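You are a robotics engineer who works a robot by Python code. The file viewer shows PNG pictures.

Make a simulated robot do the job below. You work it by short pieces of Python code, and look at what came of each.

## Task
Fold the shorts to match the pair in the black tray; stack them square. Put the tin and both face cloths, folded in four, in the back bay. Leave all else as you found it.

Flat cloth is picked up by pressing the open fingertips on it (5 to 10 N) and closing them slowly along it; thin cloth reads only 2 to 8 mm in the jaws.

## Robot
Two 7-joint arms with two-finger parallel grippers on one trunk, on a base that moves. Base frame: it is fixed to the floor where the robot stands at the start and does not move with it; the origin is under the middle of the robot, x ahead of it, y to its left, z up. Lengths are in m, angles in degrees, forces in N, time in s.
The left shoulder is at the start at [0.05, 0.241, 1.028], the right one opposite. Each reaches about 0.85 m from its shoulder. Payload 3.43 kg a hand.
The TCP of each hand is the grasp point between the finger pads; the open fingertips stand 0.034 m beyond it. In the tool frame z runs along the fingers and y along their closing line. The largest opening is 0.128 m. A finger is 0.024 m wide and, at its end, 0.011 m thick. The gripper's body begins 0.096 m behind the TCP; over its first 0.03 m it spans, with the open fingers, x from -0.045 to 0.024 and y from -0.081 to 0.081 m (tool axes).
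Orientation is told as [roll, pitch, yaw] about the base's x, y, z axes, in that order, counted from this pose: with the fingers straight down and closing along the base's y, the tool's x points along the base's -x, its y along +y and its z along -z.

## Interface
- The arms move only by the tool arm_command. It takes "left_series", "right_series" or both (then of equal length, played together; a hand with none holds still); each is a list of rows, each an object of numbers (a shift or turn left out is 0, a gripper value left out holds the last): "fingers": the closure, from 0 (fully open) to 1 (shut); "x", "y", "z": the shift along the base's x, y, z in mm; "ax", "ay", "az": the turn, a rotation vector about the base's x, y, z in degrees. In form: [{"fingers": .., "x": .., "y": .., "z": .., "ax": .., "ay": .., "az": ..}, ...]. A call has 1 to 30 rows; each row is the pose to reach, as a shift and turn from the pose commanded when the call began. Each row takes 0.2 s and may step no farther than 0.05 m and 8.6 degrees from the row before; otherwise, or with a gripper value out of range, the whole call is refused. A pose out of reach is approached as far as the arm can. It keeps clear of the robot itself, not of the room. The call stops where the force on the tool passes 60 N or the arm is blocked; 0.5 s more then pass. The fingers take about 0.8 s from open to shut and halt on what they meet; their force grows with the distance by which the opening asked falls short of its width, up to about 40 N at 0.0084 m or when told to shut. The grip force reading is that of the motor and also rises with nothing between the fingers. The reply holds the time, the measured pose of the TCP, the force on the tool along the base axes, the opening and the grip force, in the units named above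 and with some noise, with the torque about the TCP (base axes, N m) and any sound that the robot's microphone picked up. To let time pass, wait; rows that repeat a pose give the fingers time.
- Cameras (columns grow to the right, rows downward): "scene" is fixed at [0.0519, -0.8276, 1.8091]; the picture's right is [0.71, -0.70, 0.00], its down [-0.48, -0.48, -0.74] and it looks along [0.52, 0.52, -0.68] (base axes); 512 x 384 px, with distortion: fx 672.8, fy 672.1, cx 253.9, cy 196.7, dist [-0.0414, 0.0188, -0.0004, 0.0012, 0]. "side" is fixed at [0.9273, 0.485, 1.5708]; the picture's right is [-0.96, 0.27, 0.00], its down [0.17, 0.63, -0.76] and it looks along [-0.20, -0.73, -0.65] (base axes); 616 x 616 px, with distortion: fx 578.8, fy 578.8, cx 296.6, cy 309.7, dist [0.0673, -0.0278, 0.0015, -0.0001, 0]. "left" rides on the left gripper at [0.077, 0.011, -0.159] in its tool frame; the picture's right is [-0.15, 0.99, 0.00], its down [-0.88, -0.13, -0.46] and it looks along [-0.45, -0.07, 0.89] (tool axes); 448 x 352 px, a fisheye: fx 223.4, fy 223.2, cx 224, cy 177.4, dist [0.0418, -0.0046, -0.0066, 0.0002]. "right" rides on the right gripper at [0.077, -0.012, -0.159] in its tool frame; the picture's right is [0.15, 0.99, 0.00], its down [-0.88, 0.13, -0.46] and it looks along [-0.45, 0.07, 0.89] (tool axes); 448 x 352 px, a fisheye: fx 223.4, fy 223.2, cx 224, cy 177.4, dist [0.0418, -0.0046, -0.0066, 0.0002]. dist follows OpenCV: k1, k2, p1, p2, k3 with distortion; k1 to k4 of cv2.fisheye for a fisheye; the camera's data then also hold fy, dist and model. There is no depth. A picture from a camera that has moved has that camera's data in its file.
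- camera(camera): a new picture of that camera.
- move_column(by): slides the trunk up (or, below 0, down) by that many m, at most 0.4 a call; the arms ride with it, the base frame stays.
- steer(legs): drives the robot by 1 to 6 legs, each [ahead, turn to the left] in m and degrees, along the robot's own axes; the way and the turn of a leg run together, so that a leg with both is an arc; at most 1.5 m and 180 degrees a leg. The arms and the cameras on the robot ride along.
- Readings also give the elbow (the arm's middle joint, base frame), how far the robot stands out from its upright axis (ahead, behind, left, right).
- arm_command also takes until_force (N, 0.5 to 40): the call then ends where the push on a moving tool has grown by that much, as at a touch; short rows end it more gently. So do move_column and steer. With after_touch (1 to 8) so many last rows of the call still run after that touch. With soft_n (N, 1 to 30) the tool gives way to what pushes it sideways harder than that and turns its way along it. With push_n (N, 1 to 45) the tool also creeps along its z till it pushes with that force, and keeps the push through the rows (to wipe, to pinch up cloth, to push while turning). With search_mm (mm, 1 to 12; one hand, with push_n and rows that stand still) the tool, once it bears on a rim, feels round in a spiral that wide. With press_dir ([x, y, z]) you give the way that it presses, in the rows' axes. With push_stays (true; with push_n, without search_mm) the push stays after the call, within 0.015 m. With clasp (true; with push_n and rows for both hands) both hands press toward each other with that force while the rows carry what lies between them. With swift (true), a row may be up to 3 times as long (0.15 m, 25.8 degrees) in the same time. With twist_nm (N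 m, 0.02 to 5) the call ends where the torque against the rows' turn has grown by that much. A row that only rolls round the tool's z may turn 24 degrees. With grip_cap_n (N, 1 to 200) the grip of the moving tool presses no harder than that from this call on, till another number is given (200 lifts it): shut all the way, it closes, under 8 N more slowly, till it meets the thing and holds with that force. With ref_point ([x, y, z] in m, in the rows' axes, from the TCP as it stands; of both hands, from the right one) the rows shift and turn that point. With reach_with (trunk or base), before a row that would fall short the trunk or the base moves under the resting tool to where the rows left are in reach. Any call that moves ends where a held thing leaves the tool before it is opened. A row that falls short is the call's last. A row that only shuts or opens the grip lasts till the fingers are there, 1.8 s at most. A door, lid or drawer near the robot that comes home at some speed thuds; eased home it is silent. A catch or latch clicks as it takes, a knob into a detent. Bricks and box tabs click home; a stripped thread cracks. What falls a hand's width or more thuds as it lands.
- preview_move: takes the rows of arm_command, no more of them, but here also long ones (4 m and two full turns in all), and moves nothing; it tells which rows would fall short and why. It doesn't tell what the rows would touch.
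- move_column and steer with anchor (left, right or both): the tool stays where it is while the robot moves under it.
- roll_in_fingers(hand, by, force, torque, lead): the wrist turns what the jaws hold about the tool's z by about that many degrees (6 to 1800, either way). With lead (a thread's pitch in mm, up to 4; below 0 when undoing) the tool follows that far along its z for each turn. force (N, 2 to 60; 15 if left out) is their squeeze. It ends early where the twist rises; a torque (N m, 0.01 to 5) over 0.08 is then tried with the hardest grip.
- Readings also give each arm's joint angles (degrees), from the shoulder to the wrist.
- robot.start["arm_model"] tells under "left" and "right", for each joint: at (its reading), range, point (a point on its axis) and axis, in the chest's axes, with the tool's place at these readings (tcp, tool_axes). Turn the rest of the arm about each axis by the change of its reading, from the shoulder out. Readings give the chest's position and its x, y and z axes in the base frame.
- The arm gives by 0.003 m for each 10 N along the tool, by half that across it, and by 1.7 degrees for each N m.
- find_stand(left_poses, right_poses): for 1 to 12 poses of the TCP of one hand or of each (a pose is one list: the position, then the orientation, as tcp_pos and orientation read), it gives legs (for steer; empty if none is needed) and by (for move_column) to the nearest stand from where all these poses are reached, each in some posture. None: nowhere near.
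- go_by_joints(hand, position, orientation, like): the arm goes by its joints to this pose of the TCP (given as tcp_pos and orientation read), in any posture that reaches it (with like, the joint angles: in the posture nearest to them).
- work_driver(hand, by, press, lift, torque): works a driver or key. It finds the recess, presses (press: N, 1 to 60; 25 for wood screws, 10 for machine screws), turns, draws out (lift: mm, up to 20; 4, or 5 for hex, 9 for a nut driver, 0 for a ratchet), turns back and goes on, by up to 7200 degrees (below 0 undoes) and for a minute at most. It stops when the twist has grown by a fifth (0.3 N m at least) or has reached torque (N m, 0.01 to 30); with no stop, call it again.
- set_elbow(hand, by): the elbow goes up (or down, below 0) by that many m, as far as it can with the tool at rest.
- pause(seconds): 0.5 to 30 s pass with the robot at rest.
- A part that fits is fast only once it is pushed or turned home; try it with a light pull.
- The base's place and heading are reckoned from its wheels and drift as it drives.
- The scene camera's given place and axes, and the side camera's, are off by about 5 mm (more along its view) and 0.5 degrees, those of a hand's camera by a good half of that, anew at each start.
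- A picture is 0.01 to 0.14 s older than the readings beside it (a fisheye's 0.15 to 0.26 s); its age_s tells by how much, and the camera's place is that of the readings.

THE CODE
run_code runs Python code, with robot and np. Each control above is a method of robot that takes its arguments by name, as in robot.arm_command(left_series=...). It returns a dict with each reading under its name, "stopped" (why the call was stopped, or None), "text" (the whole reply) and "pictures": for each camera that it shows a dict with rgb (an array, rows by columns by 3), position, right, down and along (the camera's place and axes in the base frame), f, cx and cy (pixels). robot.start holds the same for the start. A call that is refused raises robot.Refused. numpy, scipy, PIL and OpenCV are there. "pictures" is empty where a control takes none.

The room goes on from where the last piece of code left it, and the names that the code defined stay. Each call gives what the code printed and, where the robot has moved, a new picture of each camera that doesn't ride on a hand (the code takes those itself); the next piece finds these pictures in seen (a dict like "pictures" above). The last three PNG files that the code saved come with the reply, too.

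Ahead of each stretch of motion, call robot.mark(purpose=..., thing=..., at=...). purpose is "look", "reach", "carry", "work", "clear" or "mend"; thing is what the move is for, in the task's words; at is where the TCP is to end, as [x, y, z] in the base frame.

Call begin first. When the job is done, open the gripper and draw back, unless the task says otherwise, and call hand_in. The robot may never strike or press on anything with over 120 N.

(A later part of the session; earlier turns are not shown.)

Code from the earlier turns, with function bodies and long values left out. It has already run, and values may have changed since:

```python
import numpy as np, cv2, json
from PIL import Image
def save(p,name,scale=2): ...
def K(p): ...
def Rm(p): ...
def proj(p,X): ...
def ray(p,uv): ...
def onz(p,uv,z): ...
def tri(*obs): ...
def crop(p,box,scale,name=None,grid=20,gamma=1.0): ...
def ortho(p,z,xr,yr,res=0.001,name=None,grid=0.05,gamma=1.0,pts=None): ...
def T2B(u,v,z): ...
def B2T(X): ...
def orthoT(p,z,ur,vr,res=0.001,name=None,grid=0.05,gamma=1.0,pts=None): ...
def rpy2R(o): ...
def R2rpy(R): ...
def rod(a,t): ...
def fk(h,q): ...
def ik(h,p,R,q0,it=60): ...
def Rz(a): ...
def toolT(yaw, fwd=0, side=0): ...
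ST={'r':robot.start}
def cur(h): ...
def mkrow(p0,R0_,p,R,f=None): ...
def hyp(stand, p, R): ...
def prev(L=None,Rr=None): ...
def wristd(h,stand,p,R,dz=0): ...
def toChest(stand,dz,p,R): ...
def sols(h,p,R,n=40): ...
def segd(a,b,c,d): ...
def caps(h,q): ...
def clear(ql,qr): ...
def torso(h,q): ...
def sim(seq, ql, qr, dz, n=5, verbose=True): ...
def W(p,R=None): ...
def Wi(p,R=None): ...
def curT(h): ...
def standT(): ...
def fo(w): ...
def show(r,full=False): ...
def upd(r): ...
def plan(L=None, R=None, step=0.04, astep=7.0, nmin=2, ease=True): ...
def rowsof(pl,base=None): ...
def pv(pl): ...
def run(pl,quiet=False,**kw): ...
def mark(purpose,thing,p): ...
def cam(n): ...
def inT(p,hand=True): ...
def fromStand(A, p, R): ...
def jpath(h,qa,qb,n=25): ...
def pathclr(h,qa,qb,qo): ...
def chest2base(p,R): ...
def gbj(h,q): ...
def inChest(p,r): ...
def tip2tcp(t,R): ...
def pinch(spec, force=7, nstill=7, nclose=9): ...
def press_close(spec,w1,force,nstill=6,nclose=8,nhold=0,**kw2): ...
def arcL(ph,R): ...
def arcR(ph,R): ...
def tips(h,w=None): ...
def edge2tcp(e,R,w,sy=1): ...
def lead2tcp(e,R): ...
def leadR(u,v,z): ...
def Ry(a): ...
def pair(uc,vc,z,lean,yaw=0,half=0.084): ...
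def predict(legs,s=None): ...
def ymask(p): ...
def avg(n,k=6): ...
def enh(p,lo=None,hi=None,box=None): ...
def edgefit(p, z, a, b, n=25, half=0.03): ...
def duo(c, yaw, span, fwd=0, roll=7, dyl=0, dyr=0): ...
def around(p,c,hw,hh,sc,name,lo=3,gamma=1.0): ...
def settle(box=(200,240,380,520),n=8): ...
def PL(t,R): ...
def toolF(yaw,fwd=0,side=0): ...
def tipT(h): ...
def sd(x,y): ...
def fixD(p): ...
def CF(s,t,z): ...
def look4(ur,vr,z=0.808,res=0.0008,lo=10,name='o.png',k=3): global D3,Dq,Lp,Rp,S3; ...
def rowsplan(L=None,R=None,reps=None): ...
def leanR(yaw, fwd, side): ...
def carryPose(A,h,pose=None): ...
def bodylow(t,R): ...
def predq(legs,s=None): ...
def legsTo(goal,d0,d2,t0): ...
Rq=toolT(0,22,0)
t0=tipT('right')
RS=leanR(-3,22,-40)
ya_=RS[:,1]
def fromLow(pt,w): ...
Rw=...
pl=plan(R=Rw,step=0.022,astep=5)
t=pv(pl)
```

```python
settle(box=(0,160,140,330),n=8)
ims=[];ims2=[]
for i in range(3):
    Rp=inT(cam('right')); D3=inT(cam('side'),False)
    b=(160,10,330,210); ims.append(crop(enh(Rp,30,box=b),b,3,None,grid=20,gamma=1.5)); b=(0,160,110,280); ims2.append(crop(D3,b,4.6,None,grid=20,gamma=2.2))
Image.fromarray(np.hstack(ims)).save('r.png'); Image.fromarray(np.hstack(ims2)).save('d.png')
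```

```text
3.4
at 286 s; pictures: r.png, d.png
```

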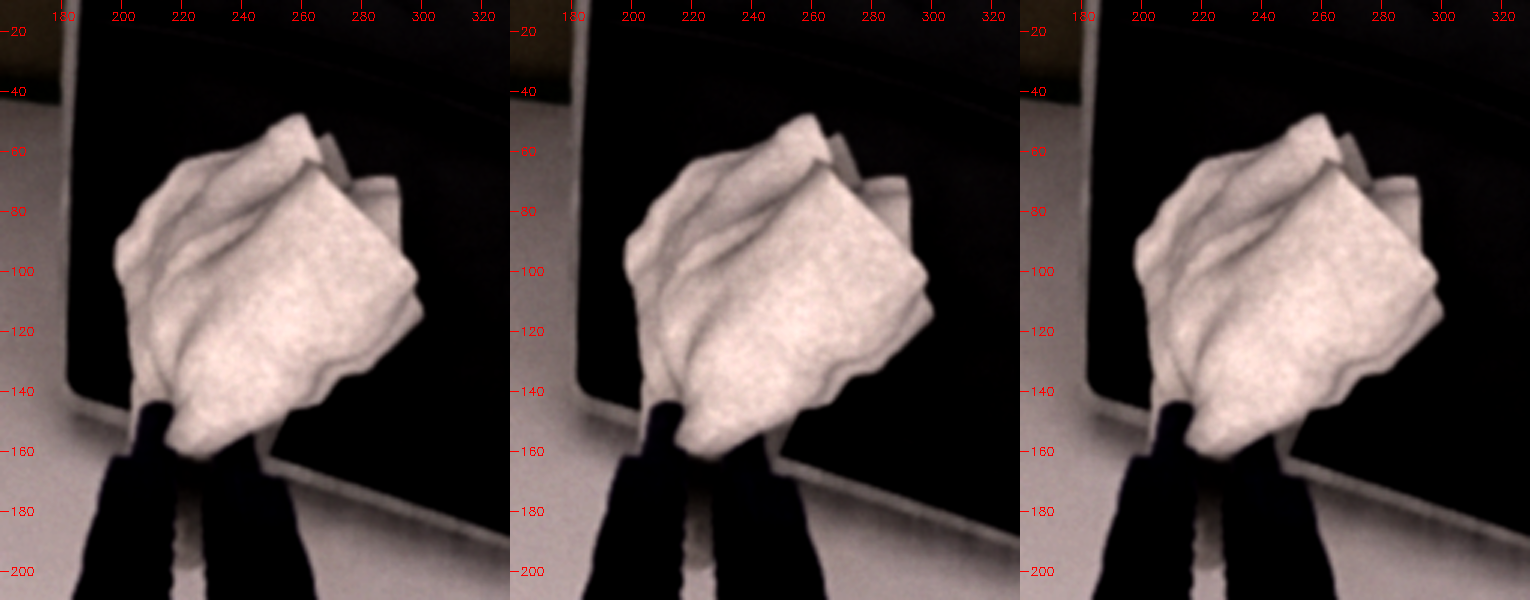

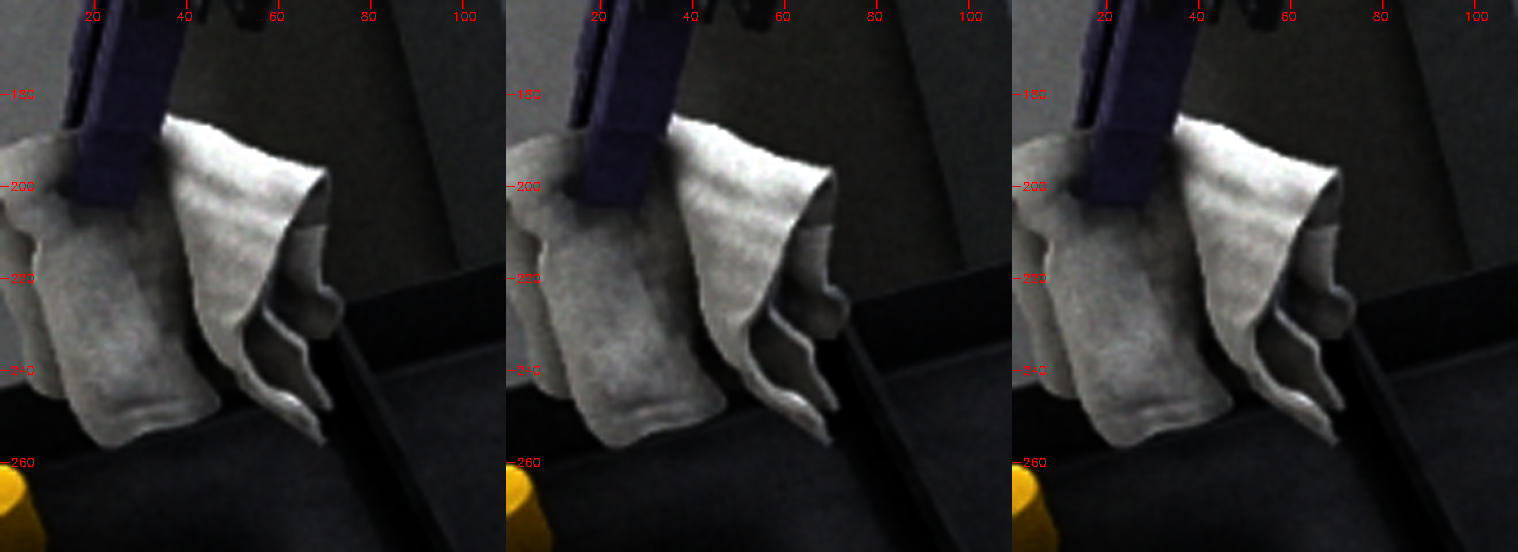

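```python
print('table end',onz(Rp,(181,40),0.80).round(3),onz(Rp,(182,130),0.80).round(3),'wall',onz(Rp,(186,20),0.847).round(3),onz(Rp,(182,130),0.847).round(3))
A=predict([[0.025,6]]); U=0.993
way=[([0.99,-1.0,0.995],leanR(0,24,-25)),([U,-1.075,0.965],leanR(0,24,-36)),([U,-1.085,0.90],leanR(0,24,-41)),([U,-1.055,0.875],leanR(0,24,-43)),([U,-1.0,0.872],leanR(0,24,-44)),([U,-0.945,0.857],leanR(0,23,-44)),([U,-0.89,0.836],leanR(-1,22,-44)),([0.998,-0.822,0.829],leanR(-3,22,-43))]
Rw=[(*PL(t,R_),None) for t,R_ in way]
ql=ST['r']['left_joint angles']; qr=ST['r']['right_joint angles']; Lc=carryPose(A,'left')
sim([(A,Lc,curT('right'))]+[(A,Lc,w[:2]) for w in Rw],ql,qr,0.116)
for t,R_ in way[4:]: print(bodylow(np.array(t),R_))
```

```text
table end [ 0.952 -1.039  0.8  ] [ 1.144 -1.033  0.8  ] wall [ 0.906 -1.011  0.847] [ 1.101 -1.011  0.847]
  -> 0.286 -0.458 9.4
L [ 102.   51.  -85.  140. -107.   95.   25.] 0.000 0.075 | R [106.  58. -98.  66.  76. -79.  15.] 0.000 0.293 | clr (np.float64(0.359), 4, 0)
L [ 102.   51.  -85.  140. -107.   95.   25.] 0.000 0.075 | R [ 106.   60. -102.   59.   69.  -74.    5.] 0.000 0.296 | clr (np.float64(0.359), 4, 0)
L [ 102.   51.  -85.  140. -107.   95.   25.] 0.000 0.075 | R [ 101.   60. -106.   53.   61.  -65.    2.] 0.000 0.298 | clr (np.float64(0.359), 4, 0)
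L [ 102.   51.  -85.  140. -107.   95.   25.] 0.000 0.075 | R [  93.   59. -109.   53.   55.  -58.   11.] 0.000 0.297 | clr (np.float64(0.359), 4, 0)
L [ 102.   51.  -85.  140. -107.   95.   25.] 0.000 0.075 | R [  91.   58. -111.   58.   51.  -60.   20.] 0.000 0.294 | clr (np.float64(0.359), 4, 0)
L [ 102.   51.  -85.  140. -107.   95.   25.] 0.000 0.075 | R [  91.   55. -112.   65.   47.  -67.   28.] 0.000 0.29 | clr (np.float64(0.359), 4, 0)
L [ 102.   51.  -85.  140. -107.   95.   25.] 0.000 0.075 | R [  90.   50. -112.   67.   47.  -72.   33.] 0.000 0.281 | clr (np.float64(0.359), 4, 0)
L [ 102.   51.  -85.  140. -107.   95.   25.] 0.000 0.075 | R [  87.   42. -111.   65.   48.  -77.   39.] 0.000 0.266 | clr (np.float64(0.359), 4, 0)
L [ 102.   51.  -85.  140. -107.   95.   25.] 0.000 0.075 | R [  86.   33. -110.   60.   51.  -81.   43.] 0.000 0.246 | clr (np.float64(0.351), 4, 0)
([(np.float64(0.918), np.float64(-0.866), np.float64(0.894)), (np.float64(0.981), np.float64(-0.847), np.float64(0.914))], array([ 0.833, -0.921,  0.971]))
([(np.float64(0.92), np.float64(-0.81), np.float64(0.88)), (np.float64(0.984), np.float64(-0.791), np.float64(0.899))], array([ 0.835, -0.864,  0.958]))
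([(np.float64(0.924), np.float64(-0.753), np.float64(0.86)), (np.float64(0.989), np.float64(-0.736), np.float64(0.879))], array([ 0.839, -0.805,  0.939]))
([(np.float64(0.934), np.float64(-0.683), np.float64(0.855)), (np.float64(0.999), np.float64(-0.669), np.float64(0.874))], array([ 0.847, -0.733,  0.933]))
at 286 s; pictures: none, as the robot has not moved
```

```python
mark('mend','white face cloth',Rw[-1][0])
r=upd(robot.steer(legs=[[0.025,6]],anchor='right')); show(r)
pl=plan(R=Rw[:5],step=0.02,astep=4); t=pv(pl); print(len(pl['right']),t)
if t.startswith('every'):
    r=run(pl)
    Rp=inT(cam('right')); D3=inT(cam('side'),False)
    save(enh(Rp,1),'r.png',2.4); b=(0,160,130,290); crop(D3,b,7,'d.png',grid=10,gamma=1.8)
```

```text
left tcpT [ 0.6507 -0.214   1.0092] dir [ 0.51  0.13 -0.85] cl [-0.66 -0.57 -0.49] F [1.3, 0.8, -0.5] w 0.0191 g 0.0 q [101.3, 51.9, -84.9, 140.7, -106.7, 95.1, 25.0]
right tcpT [ 0.9713 -0.8941  1.0252] dir [ 0.4  -0.22 -0.89] cl [-0.    0.97 -0.25] F [1.4, 0.9, 0.1] w 0.0095 g 38.5 q [104.6, 58.3, -96.2, 66.6, 74.7, -79.8, 14.6]
t 288.0 stand (np.float64(0.2852), np.float64(-0.4612), np.float64(9.0)) chest [0.4028, -0.373, 1.1441]
20 every row is in reach
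left tcpT [ 0.6507 -0.2138  1.0094] dir [ 0.51  0.13 -0.85] cl [-0.66 -0.57 -0.49] F [1.7, 0.6, -0.4] w 0.0191 g 0.1 q [101.7, 51.9, -84.5, 140.6, -106.0, 95.3, 24.8]
right tcpT [ 0.9792 -0.9785  0.8951] dir [ 0.41 -0.63 -0.66] cl [-0.    0.72 -0.69] F [3.2, -1.8, 0.5] w 0.0093 g 37.7 q [91.1, 55.1, -110.5, 65.3, 47.2, -67.6, 27.0]
t 292.6 stand (np.float64(0.2852), np.float64(-0.4612), np.float64(9.0)) chest [0.4027, -0.3729, 1.1411]
  | right joints allow a turn about the tool's z of: [150.0, -210.0]
at 293 s; pictures: scene, side, r.png, d.png
```

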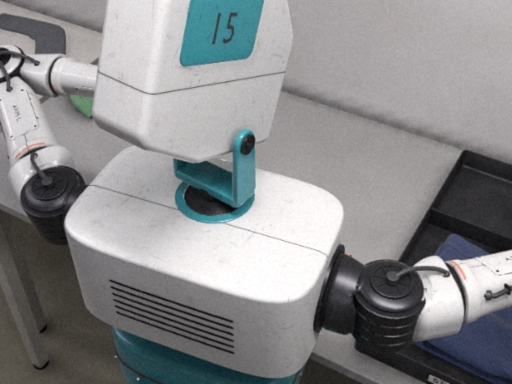

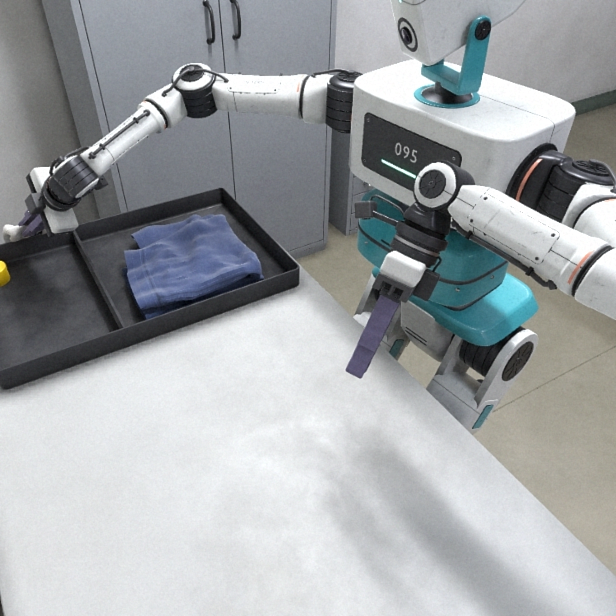

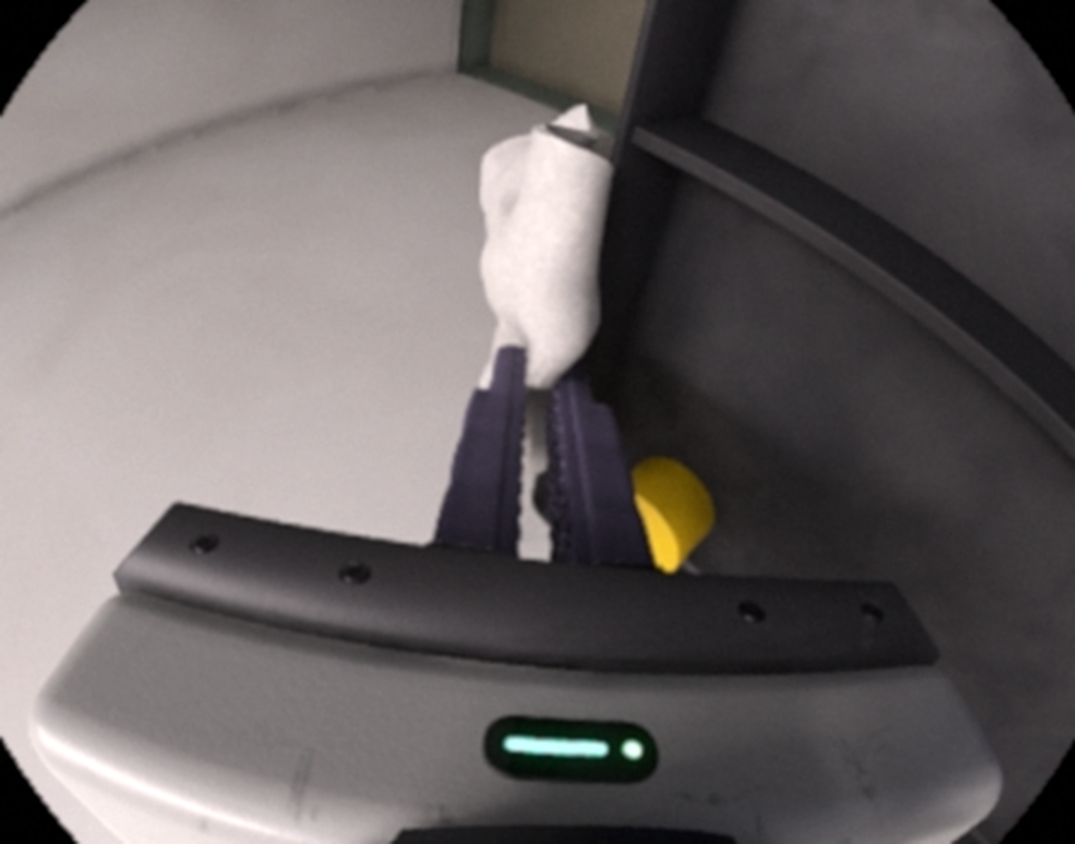

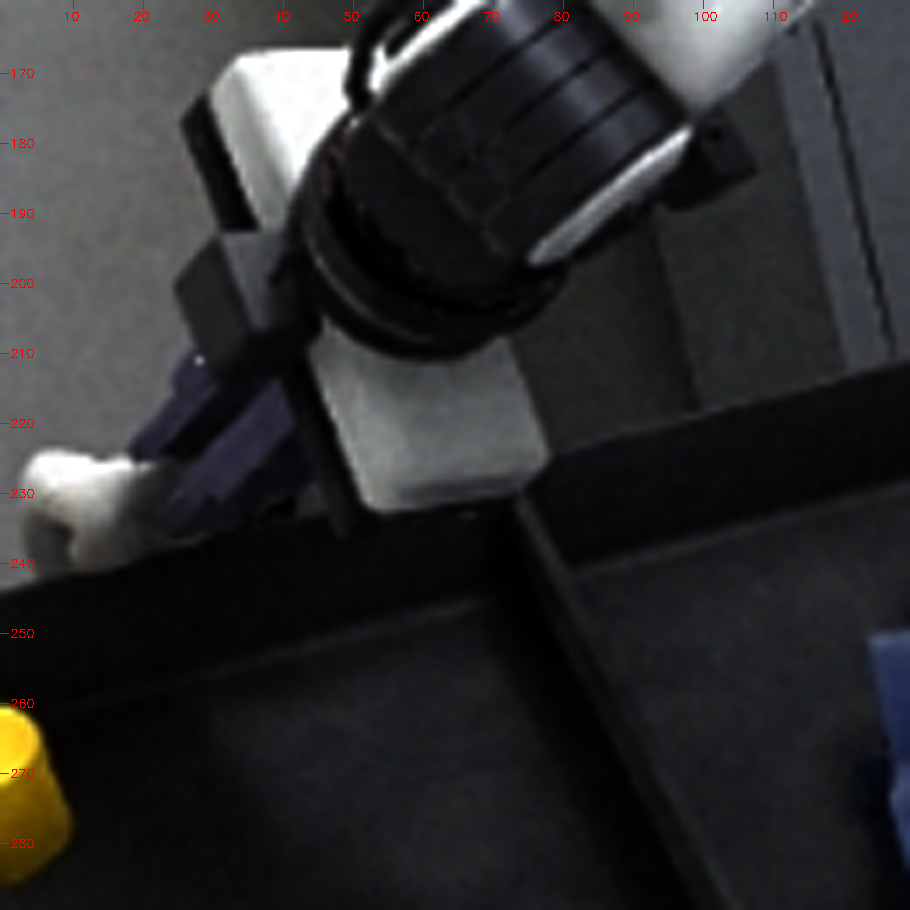

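```python
way=[([1.001,-0.972,0.868],leanR(0,24,-44)),([1.002,-0.935,0.854],leanR(0,23,-44)),([1.003,-0.885,0.836],leanR(-1,22,-44)),([1.008,-0.822,0.828],leanR(-3,22,-43))]
Rw=[(*PL(t,R_),None) for t,R_ in way]
pl=plan(R=Rw,step=0.014,astep=4); t=pv(pl); print(len(pl['right']),t)
if t.startswith('every'):
    r=run(pl)
    Rp=inT(avg('right',2)); D3=inT(avg('side',2),False)
    save(enh(Rp,1),'r.png',2.4); b=(0,220,130,340); crop(D3,b,7,'d.png',grid=10,gamma=1.8)
```

```text
16 every row is in reach
left tcpT [ 0.6507 -0.2139  1.0091] dir [ 0.51  0.13 -0.85] cl [-0.66 -0.57 -0.49] F [2.3, 0.2, -0.5] w 0.0191 g 0.0 q [101.4, 51.9, -84.8, 140.7, -106.6, 95.1, 25.0]
right tcpT [ 0.996  -0.7998  0.8502] dir [ 0.35 -0.65 -0.68] cl [ 0.04  0.73 -0.68] F [1.7, -0.1, 0.0] w 0.0092 g 37.4 q [83.5, 31.1, -106.3, 55.9, 48.6, -81.1, 40.3]
t 296.4 stand (np.float64(0.2853), np.float64(-0.4613), np.float64(9.0)) chest [0.4028, -0.373, 1.1438]
  | right joints allow a turn about the tool's z of: [140.0, -220.0]
at 296 s; pictures: scene, side, r.png, d.png
```

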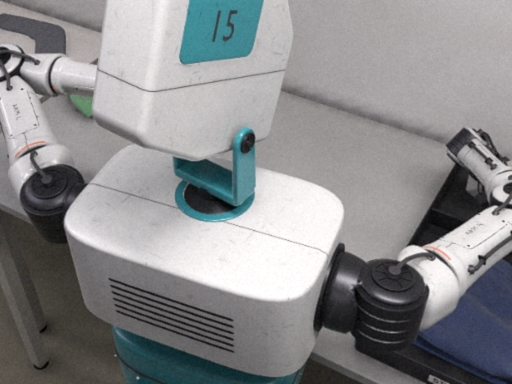

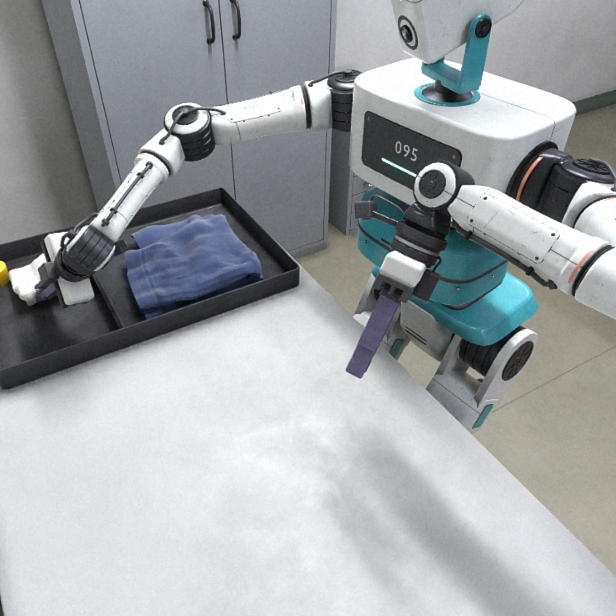

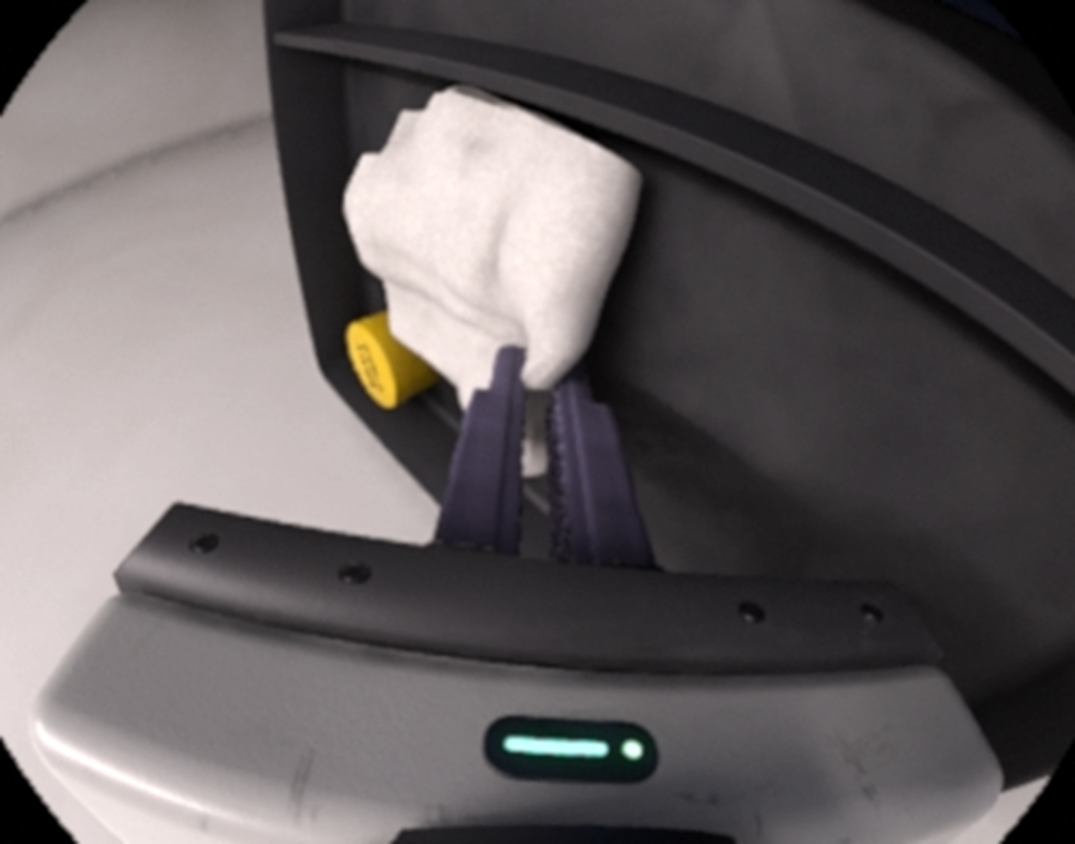

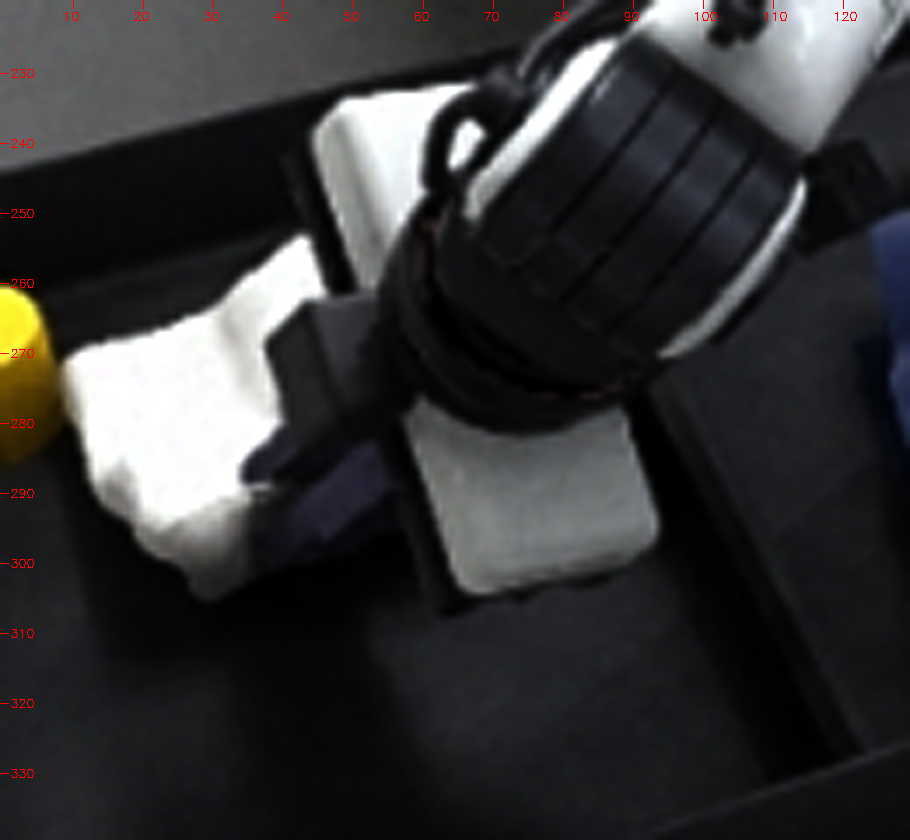

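```python
Rp=inT(avg('right',10)); D3=inT(avg('side',6),False); Dq=dict(D3); Dq['cx']=D3['cx']+3.5
b=(135,25,280,185); crop(enh(Rp,55,box=b),b,6.5,'r.png',grid=10,gamma=3)
for a,b_ in [((163,139),(8.5,271)),((144,86),(43,254)),((152,110),(36,260)),((160,118),(30,265)),((150,65),(43,254))]:
    X,e=tri((Rp,a),(Dq,b_)); print(a,b_,X.round(3),e)
```

```text
(163, 139) (8.5, 271) [ 1.053 -0.931  0.828] [0.0004, 0.0004]
(144, 86) (43, 254) [ 0.979 -0.945  0.838] [0.0015, 0.0015]
(152, 110) (36, 260) [ 0.997 -0.919  0.845] [0.001, 0.001]
(160, 118) (30, 265) [ 1.011 -0.919  0.836] [0.0005, 0.0005]
(150, 65) (43, 254) [ 0.977 -1.003  0.8  ] [0.0001, 0.0001]
at 296 s; pictures: r.png
```

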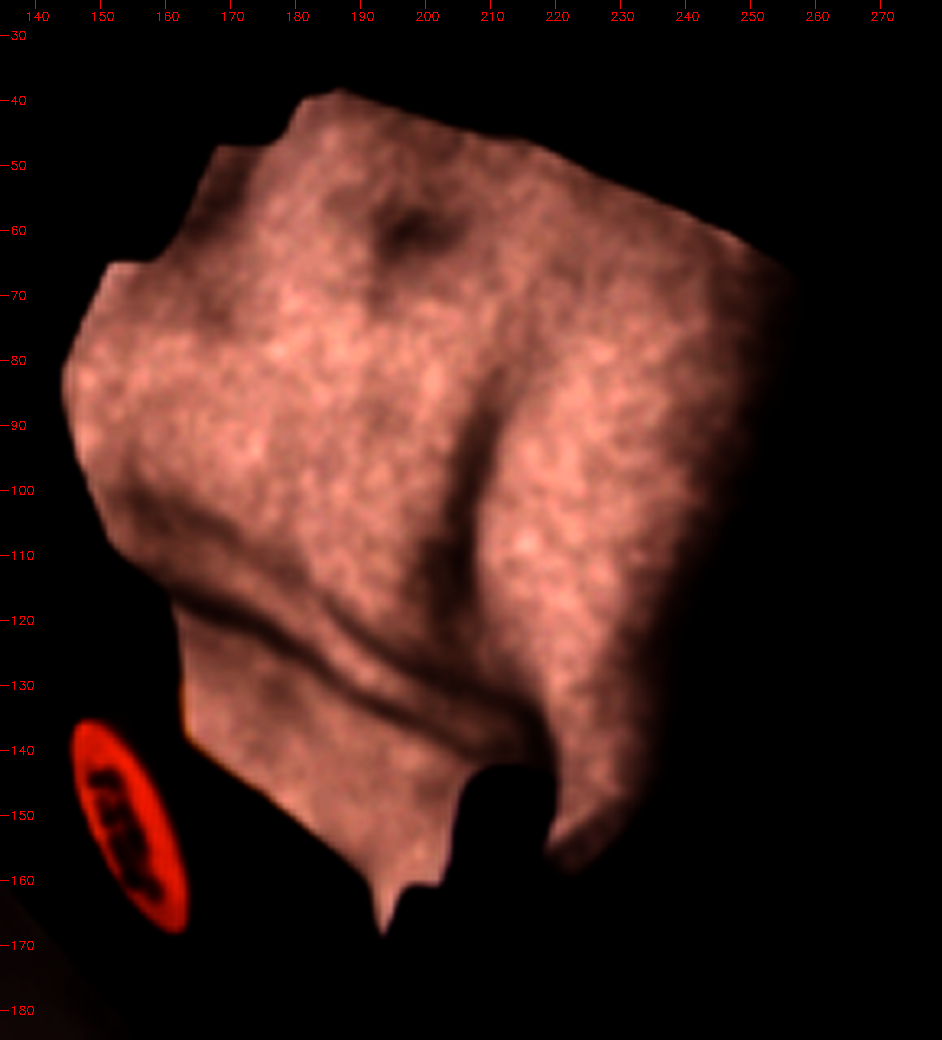

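```python
st=standT()
Rw=[(*PL([1.0,-0.82,0.90],leanR(-2,22,-30)),None),(*PL([0.985,-0.79,1.0],leanR(-5,20,-12)),None),(*PL([0.92,-0.62,1.06],leanR(-25,16,-2)),None),(*PL([0.84,-0.47,1.07],leanR(-58,12,0)),None)]
Lc=curT('left'); L1=PL([0.725,-0.275,0.975],toolF(-58,72,0))
Lw=[(*Lc,None),(*Lc,None),(*PL([0.69,-0.235,0.975],toolF(-57,45,14)),None),(*L1,fo(0.035))]
ql=ST['r']['left_joint angles']; qr=ST['r']['right_joint angles']
sim([(st,Lc,curT('right'))]+[(st,l[:2],w[:2]) for l,w in zip(Lw,Rw)],ql,qr,0.116)
pl=plan(L=Lw,R=Rw,step=0.03,astep=5.5); t=pv(pl); print(len(pl['right']),t)
```

```text
L [ 101.   53.  -85.  141. -107.   95.   24.] 0.000 0.077 | R [  83.   30. -106.   55.   49.  -81.   40.] 0.000 0.239 | clr (np.float64(0.352), 4, 0)
L [ 101.   53.  -85.  141. -107.   95.   24.] 0.000 0.077 | R [ 92.  41. -99.  67.  58. -83.  35.] 0.000 0.264 | clr (np.float64(0.356), 4, 0)
L [ 101.   53.  -85.  141. -107.   95.   24.] 0.000 0.077 | R [101.  45. -89.  65.  73. -90.  30.] 0.000 0.269 | clr (np.float64(0.362), 4, 0)
L [ 86.  80. -82. 138. -98.  48.   1.] 0.000 0.132 | R [ 106.   30.  -83.   69.   81. -105.   70.] 0.000 0.233 | clr (np.float64(0.366), 4, 4)
L [ 64.  77. -78. 119. -36.  25. -72.] 0.000 0.175 | R [ 108.    8.  -83.   60.   90. -113.  118.] 0.000 0.177 | clr (np.float64(0.199), 5, 5)
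23 every row is in reach
at 296 s; pictures: scene, side
```

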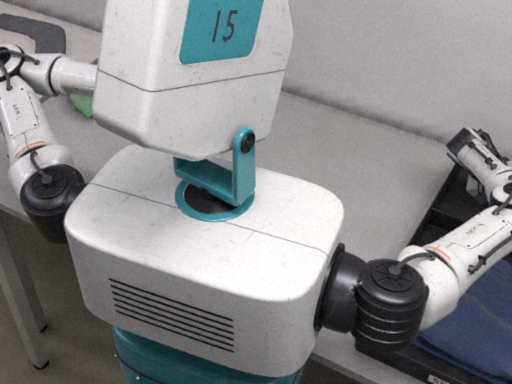

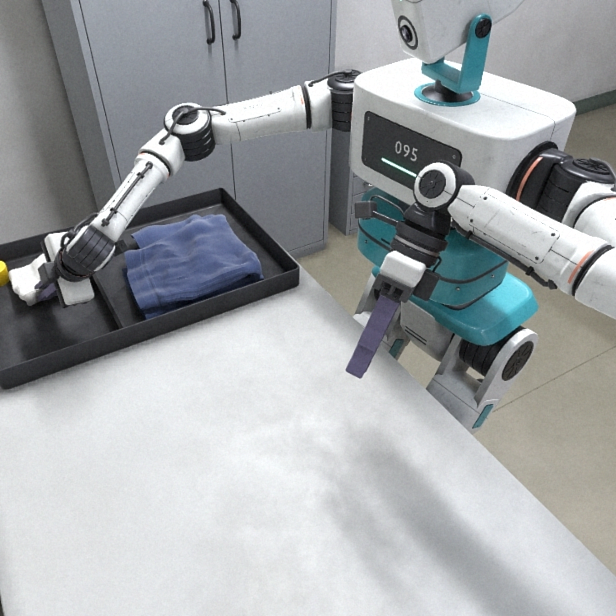

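```python
Rw=[(*PL([1.0,-0.82,0.90],leanR(-2,22,-30)),None),(*PL([0.985,-0.79,1.0],leanR(-5,22,-12)),None),(*PL([0.93,-0.63,1.045],leanR(-20,22,-2)),None),(*PL([0.86,-0.47,1.05],leanR(-40,22,0)),None)]
L1=PL([0.735,-0.295,0.965],toolF(-60,72,0))
Lw=[(*Lc,None),(*Lc,None),(*PL([0.69,-0.235,0.975],toolF(-57,45,14)),None),(*L1,fo(0.035))]
sim([(st,Lc,curT('right'))]+[(st,l[:2],w[:2]) for l,w in zip(Lw,Rw)],ql,qr,0.116)
pl=plan(L=Lw,R=Rw,step=0.025,astep=5); t=pv(pl); print(len(pl['right']),t)
if t.startswith('every'):
    mark('mend','white face cloth',Rw[-1][0]); r=run(pl); settle(box=(100,230,260,420),n=7)
    Rp=inT(avg('right',2)); D3=inT(avg('side',2),False); Lp=inT(avg('left',2)); S3=inT(cam('scene'),False)
    c=tipT('right')+[-0.02,0.02,-0.05]
    around(Rp,c,90,90,5,'r.png',lo=20); around(D3,c,80,80,6,'d.png'); around(Lp,c,80,80,6,'l.png',lo=10)
```

```text
L [ 101.   53.  -85.  141. -107.   95.   24.] 0.000 0.077 | R [  83.   30. -106.   55.   49.  -81.   40.] 0.000 0.239 | clr (np.float64(0.352), 4, 0)
L [ 101.   53.  -85.  141. -107.   95.   24.] 0.000 0.077 | R [ 92.  41. -99.  67.  58. -83.  35.] 0.000 0.264 | clr (np.float64(0.356), 4, 0)
L [ 101.   53.  -85.  141. -107.   95.   24.] 0.000 0.077 | R [101.  46. -89.  68.  72. -89.  32.] 0.000 0.272 | clr (np.float64(0.362), 4, 0)
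L [ 86.  80. -82. 138. -98.  48.   1.] 0.000 0.132 | R [ 104.   34.  -84.   78.   77. -100.   69.] 0.000 0.244 | clr (np.float64(0.371), 4, 4)
L [ 62.  72. -76. 117. -40.  26. -70.] 0.000 0.179 | R [ 105.    9.  -84.   69.   80. -110.  105.] 0.000 0.184 | clr (np.float64(0.184), 5, 5)
27 every row is in reach
left tcpT [ 0.7191 -0.2671  0.9757] dir [ 0.48 -0.82 -0.31] cl [-0.87 -0.5  -0.  ] F [6.0, -1.0, -2.0] w 0.0333 g 0.0 q [60.7, 71.2, -74.7, 117.2, -41.7, 25.5, -67.6]
right tcpT [ 0.85   -0.4616  1.0816] dir [ 0.29 -0.23 -0.93] cl [0.64 0.77 0.  ] F [2.0, -1.4, -0.1] w 0.0088 g 36.3 q [112.1, 10.4, -94.3, 70.8, 89.5, -103.5, 106.2]
t 302.3 stand (np.float64(0.2852), np.float64(-0.4612), np.float64(9.0)) chest [0.4027, -0.3729, 1.1431]
  | left joints allow a turn about the tool's z of: [120.0, -300.0]
  | right joints allow a turn about the tool's z of: [60.0, -270.0]
21.5 42.1 30.9 13.9 9.5
at 303 s; pictures: scene, side, r.png, d.png, l.png
```

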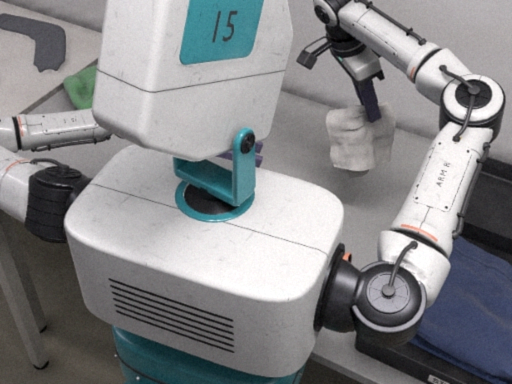

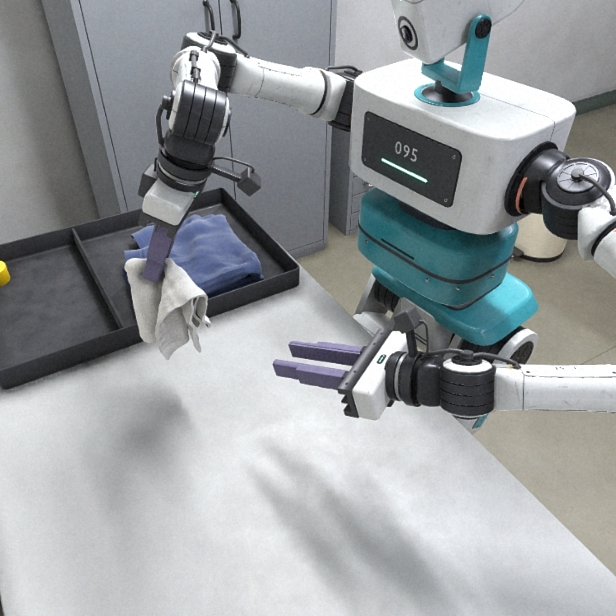

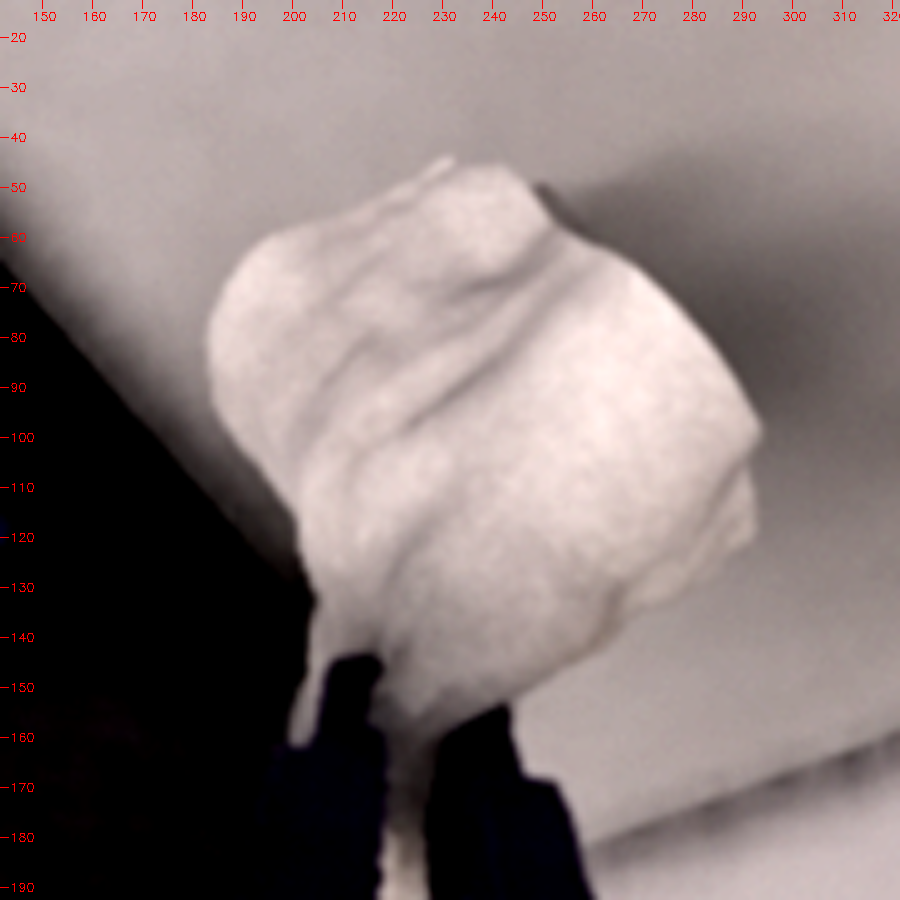

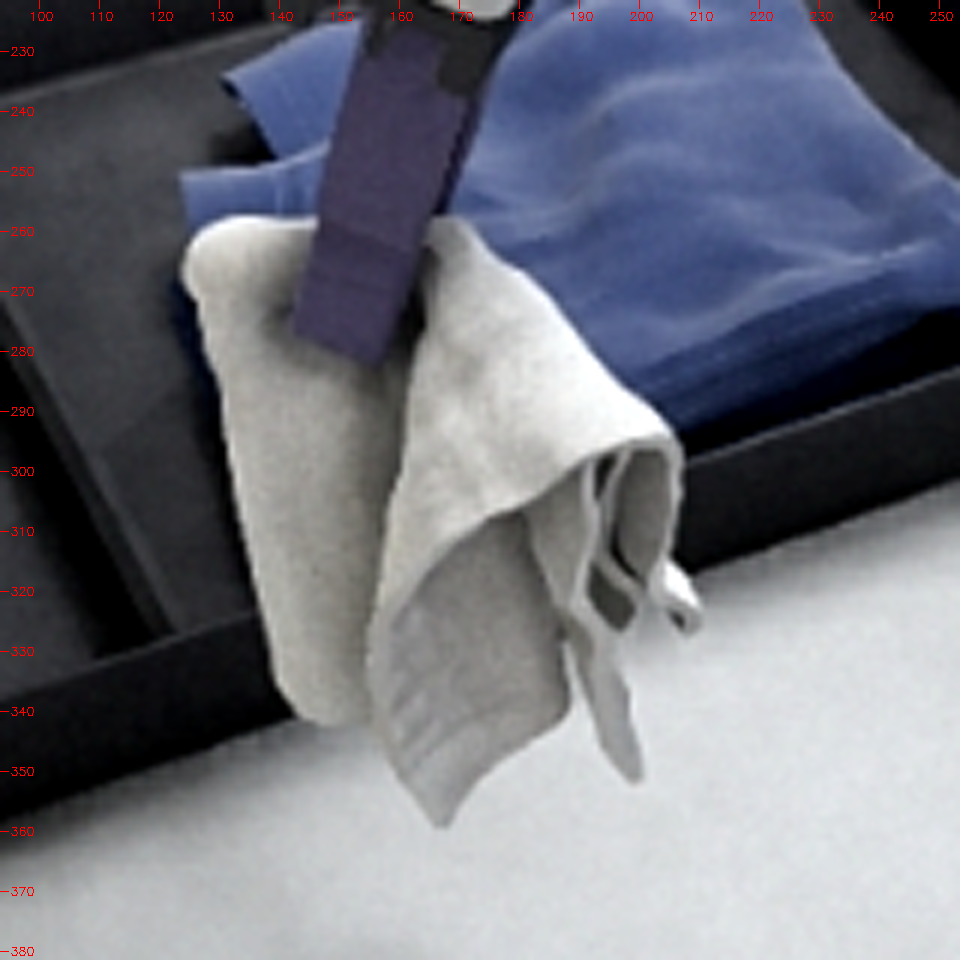

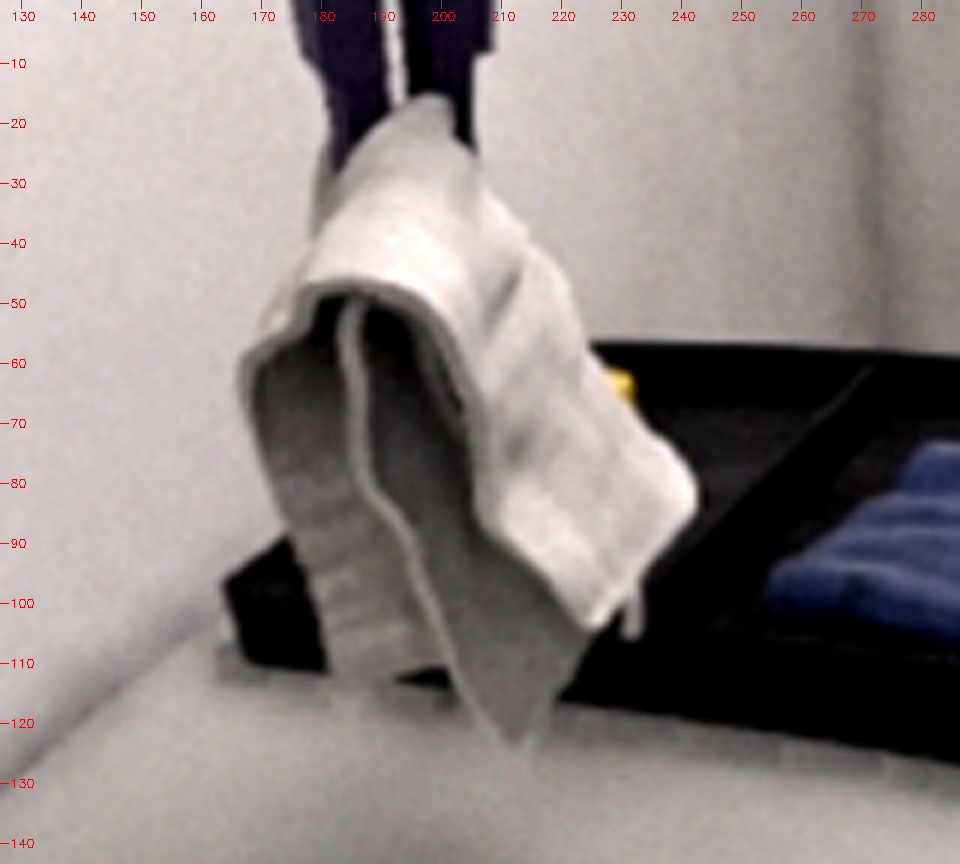

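```python
settle(box=(100,230,260,420),n=4)
Rp=inT(avg('right',3)); D3=inT(avg('side',3),False); Lp=inT(avg('left',3)); S3=inT(avg('scene',3),False)
print([proj(D3,t).round(1) for t in tips('left')],[proj(D3,t).round(1) for t in tips('right')])
b=(125,245,315,385); crop(enh(D3,3,box=b),b,6,'d.png',grid=10)
b=(155,30,255,135); crop(enh(Lp,25,box=b),b,9,'l.png',grid=10,gamma=1.5)
b=(315,95,405,185); crop(enh(S3,10,box=b),b,9,'s.png',grid=10)
```

```text
3.5 
[array([[287.1, 342.9]]), array([[291.5, 355.6]]), array([[275.3, 356.8]]), array([[280. , 369.7]])] [array([[158.7, 278.5]]), array([[143.2, 272.1]]), array([[160.8, 274.9]]), array([[145.4, 268.6]])]
at 303 s; pictures: d.png, l.png, s.png
```

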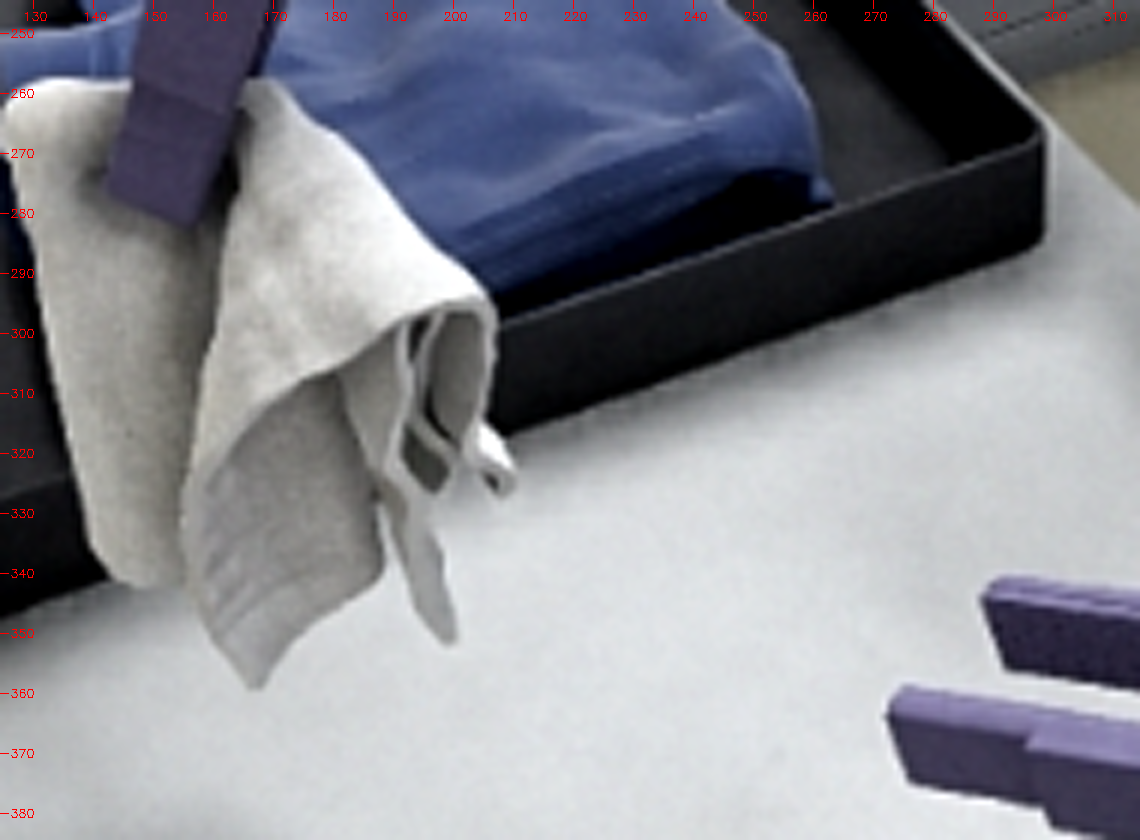

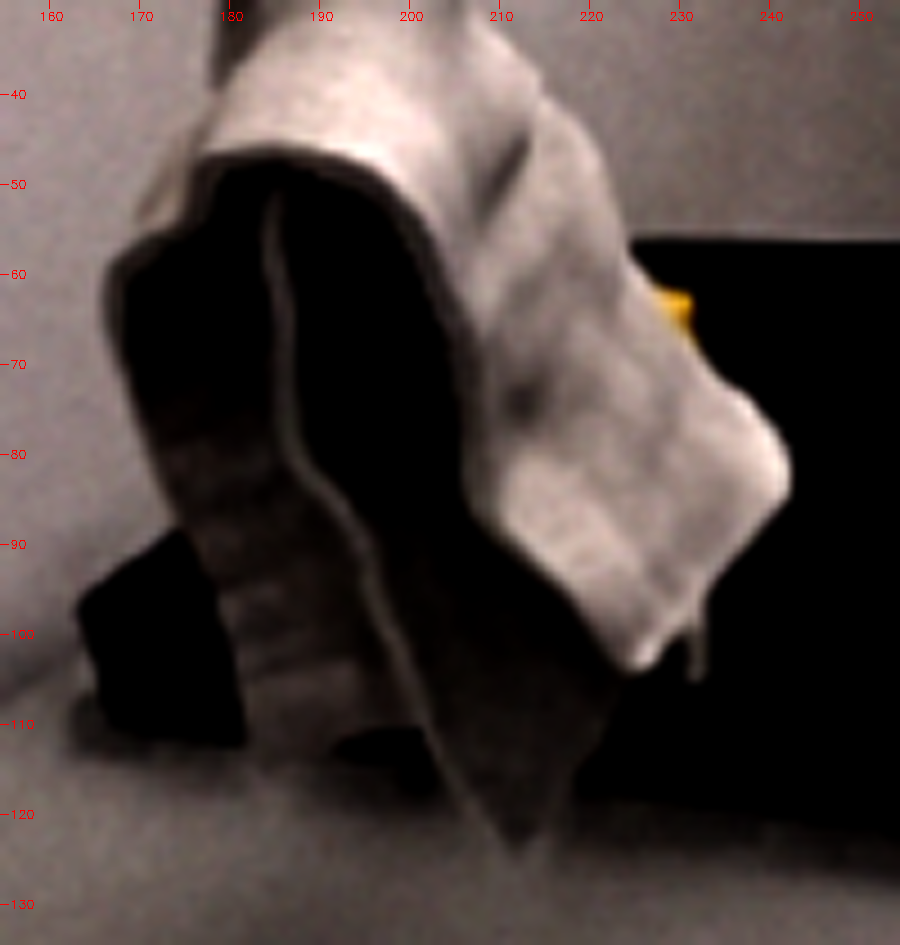

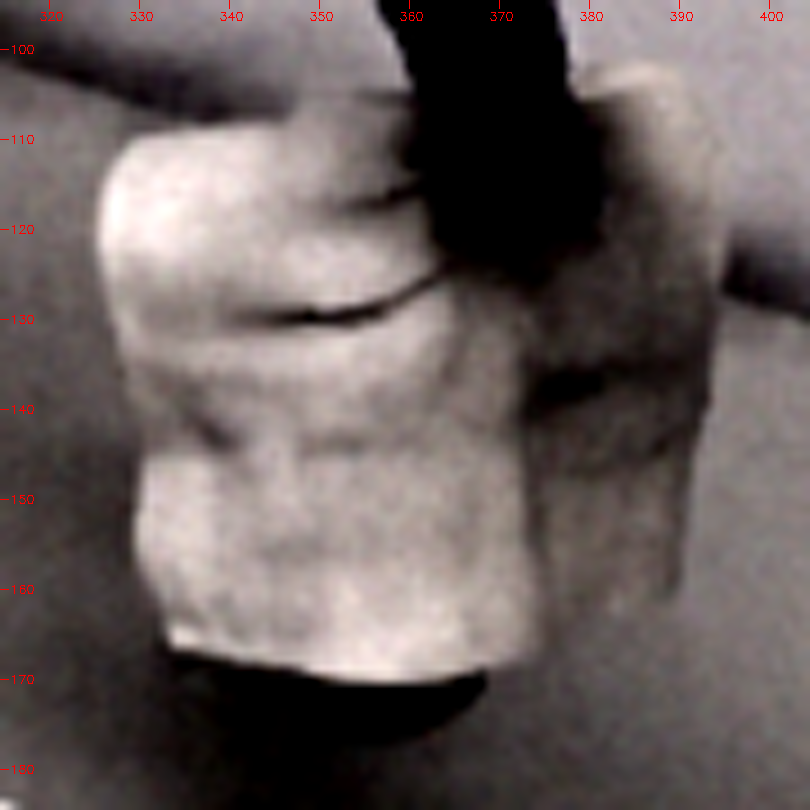

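```python
Dq=dict(D3); Dq['cx']=D3['cx']+1; Dq['cy']=D3['cy']+1
P={}
for n,a,b_ in [('C',(212.5,124),(199.5,351.5)),('Cup',(197,95),(197,334)),('Ckink',(186.5,80),(190.5,324)),('Cbot',(222,107),(189,333)),('B',(182.5,115),(166.5,359)),('Bup',(175,88),(157,343)),('Bk',(166.5,62),(157,324)),('Bbot',(200,111),(186,341)),('A',(225,104),(208,327)),('top',(186,47),(198,294))]:
    X,e=tri((Lp,a),(Dq,b_)); P[n]=X; print(n,X.round(3),e)
for c,u_,b_ in(('C','Cup','Cbot'),('B','Bup','Bbot')):
    n=np.cross(P[u_]-P[c],P[b_]-P[c]); print(c,'normal',(n/np.linalg.norm(n)).round(2),'bot az',np.degrees(np.arctan2(*(P[b_]-P[c])[[1,0]])))
print(tipT('left'))
```

```text
C [ 0.825 -0.414  0.917] [0.0026, 0.0026]
Cup [ 0.83  -0.396  0.973] [0.0007, 0.0007]
Ckink [ 0.838 -0.393  0.999] [0.0017, 0.0017]
Cbot [ 0.826 -0.452  0.927] [0.0026, 0.0026]
B [ 0.879 -0.411  0.929] [0.0032, 0.0032]
Bup [ 0.887 -0.414  0.971] [0.0022, 0.0022]
Bk [ 0.882 -0.405  1.017] [0.0041, 0.0041]
Bbot [ 0.843 -0.416  0.941] [0.0064, 0.0064]
A [ 0.802 -0.424  0.95 ] [0.0032, 0.0032]
top [ 0.822 -0.39   1.048] [0.0042, 0.0042]
C normal [ 1.    0.01 -0.09] bot az -88.05778888002874
B normal [ 0.12 -0.99 -0.11] bot az -170.8573986839883
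[ 0.73533734 -0.29505293  0.96519368]
at 303 s; pictures: none, as the robot has not moved
```

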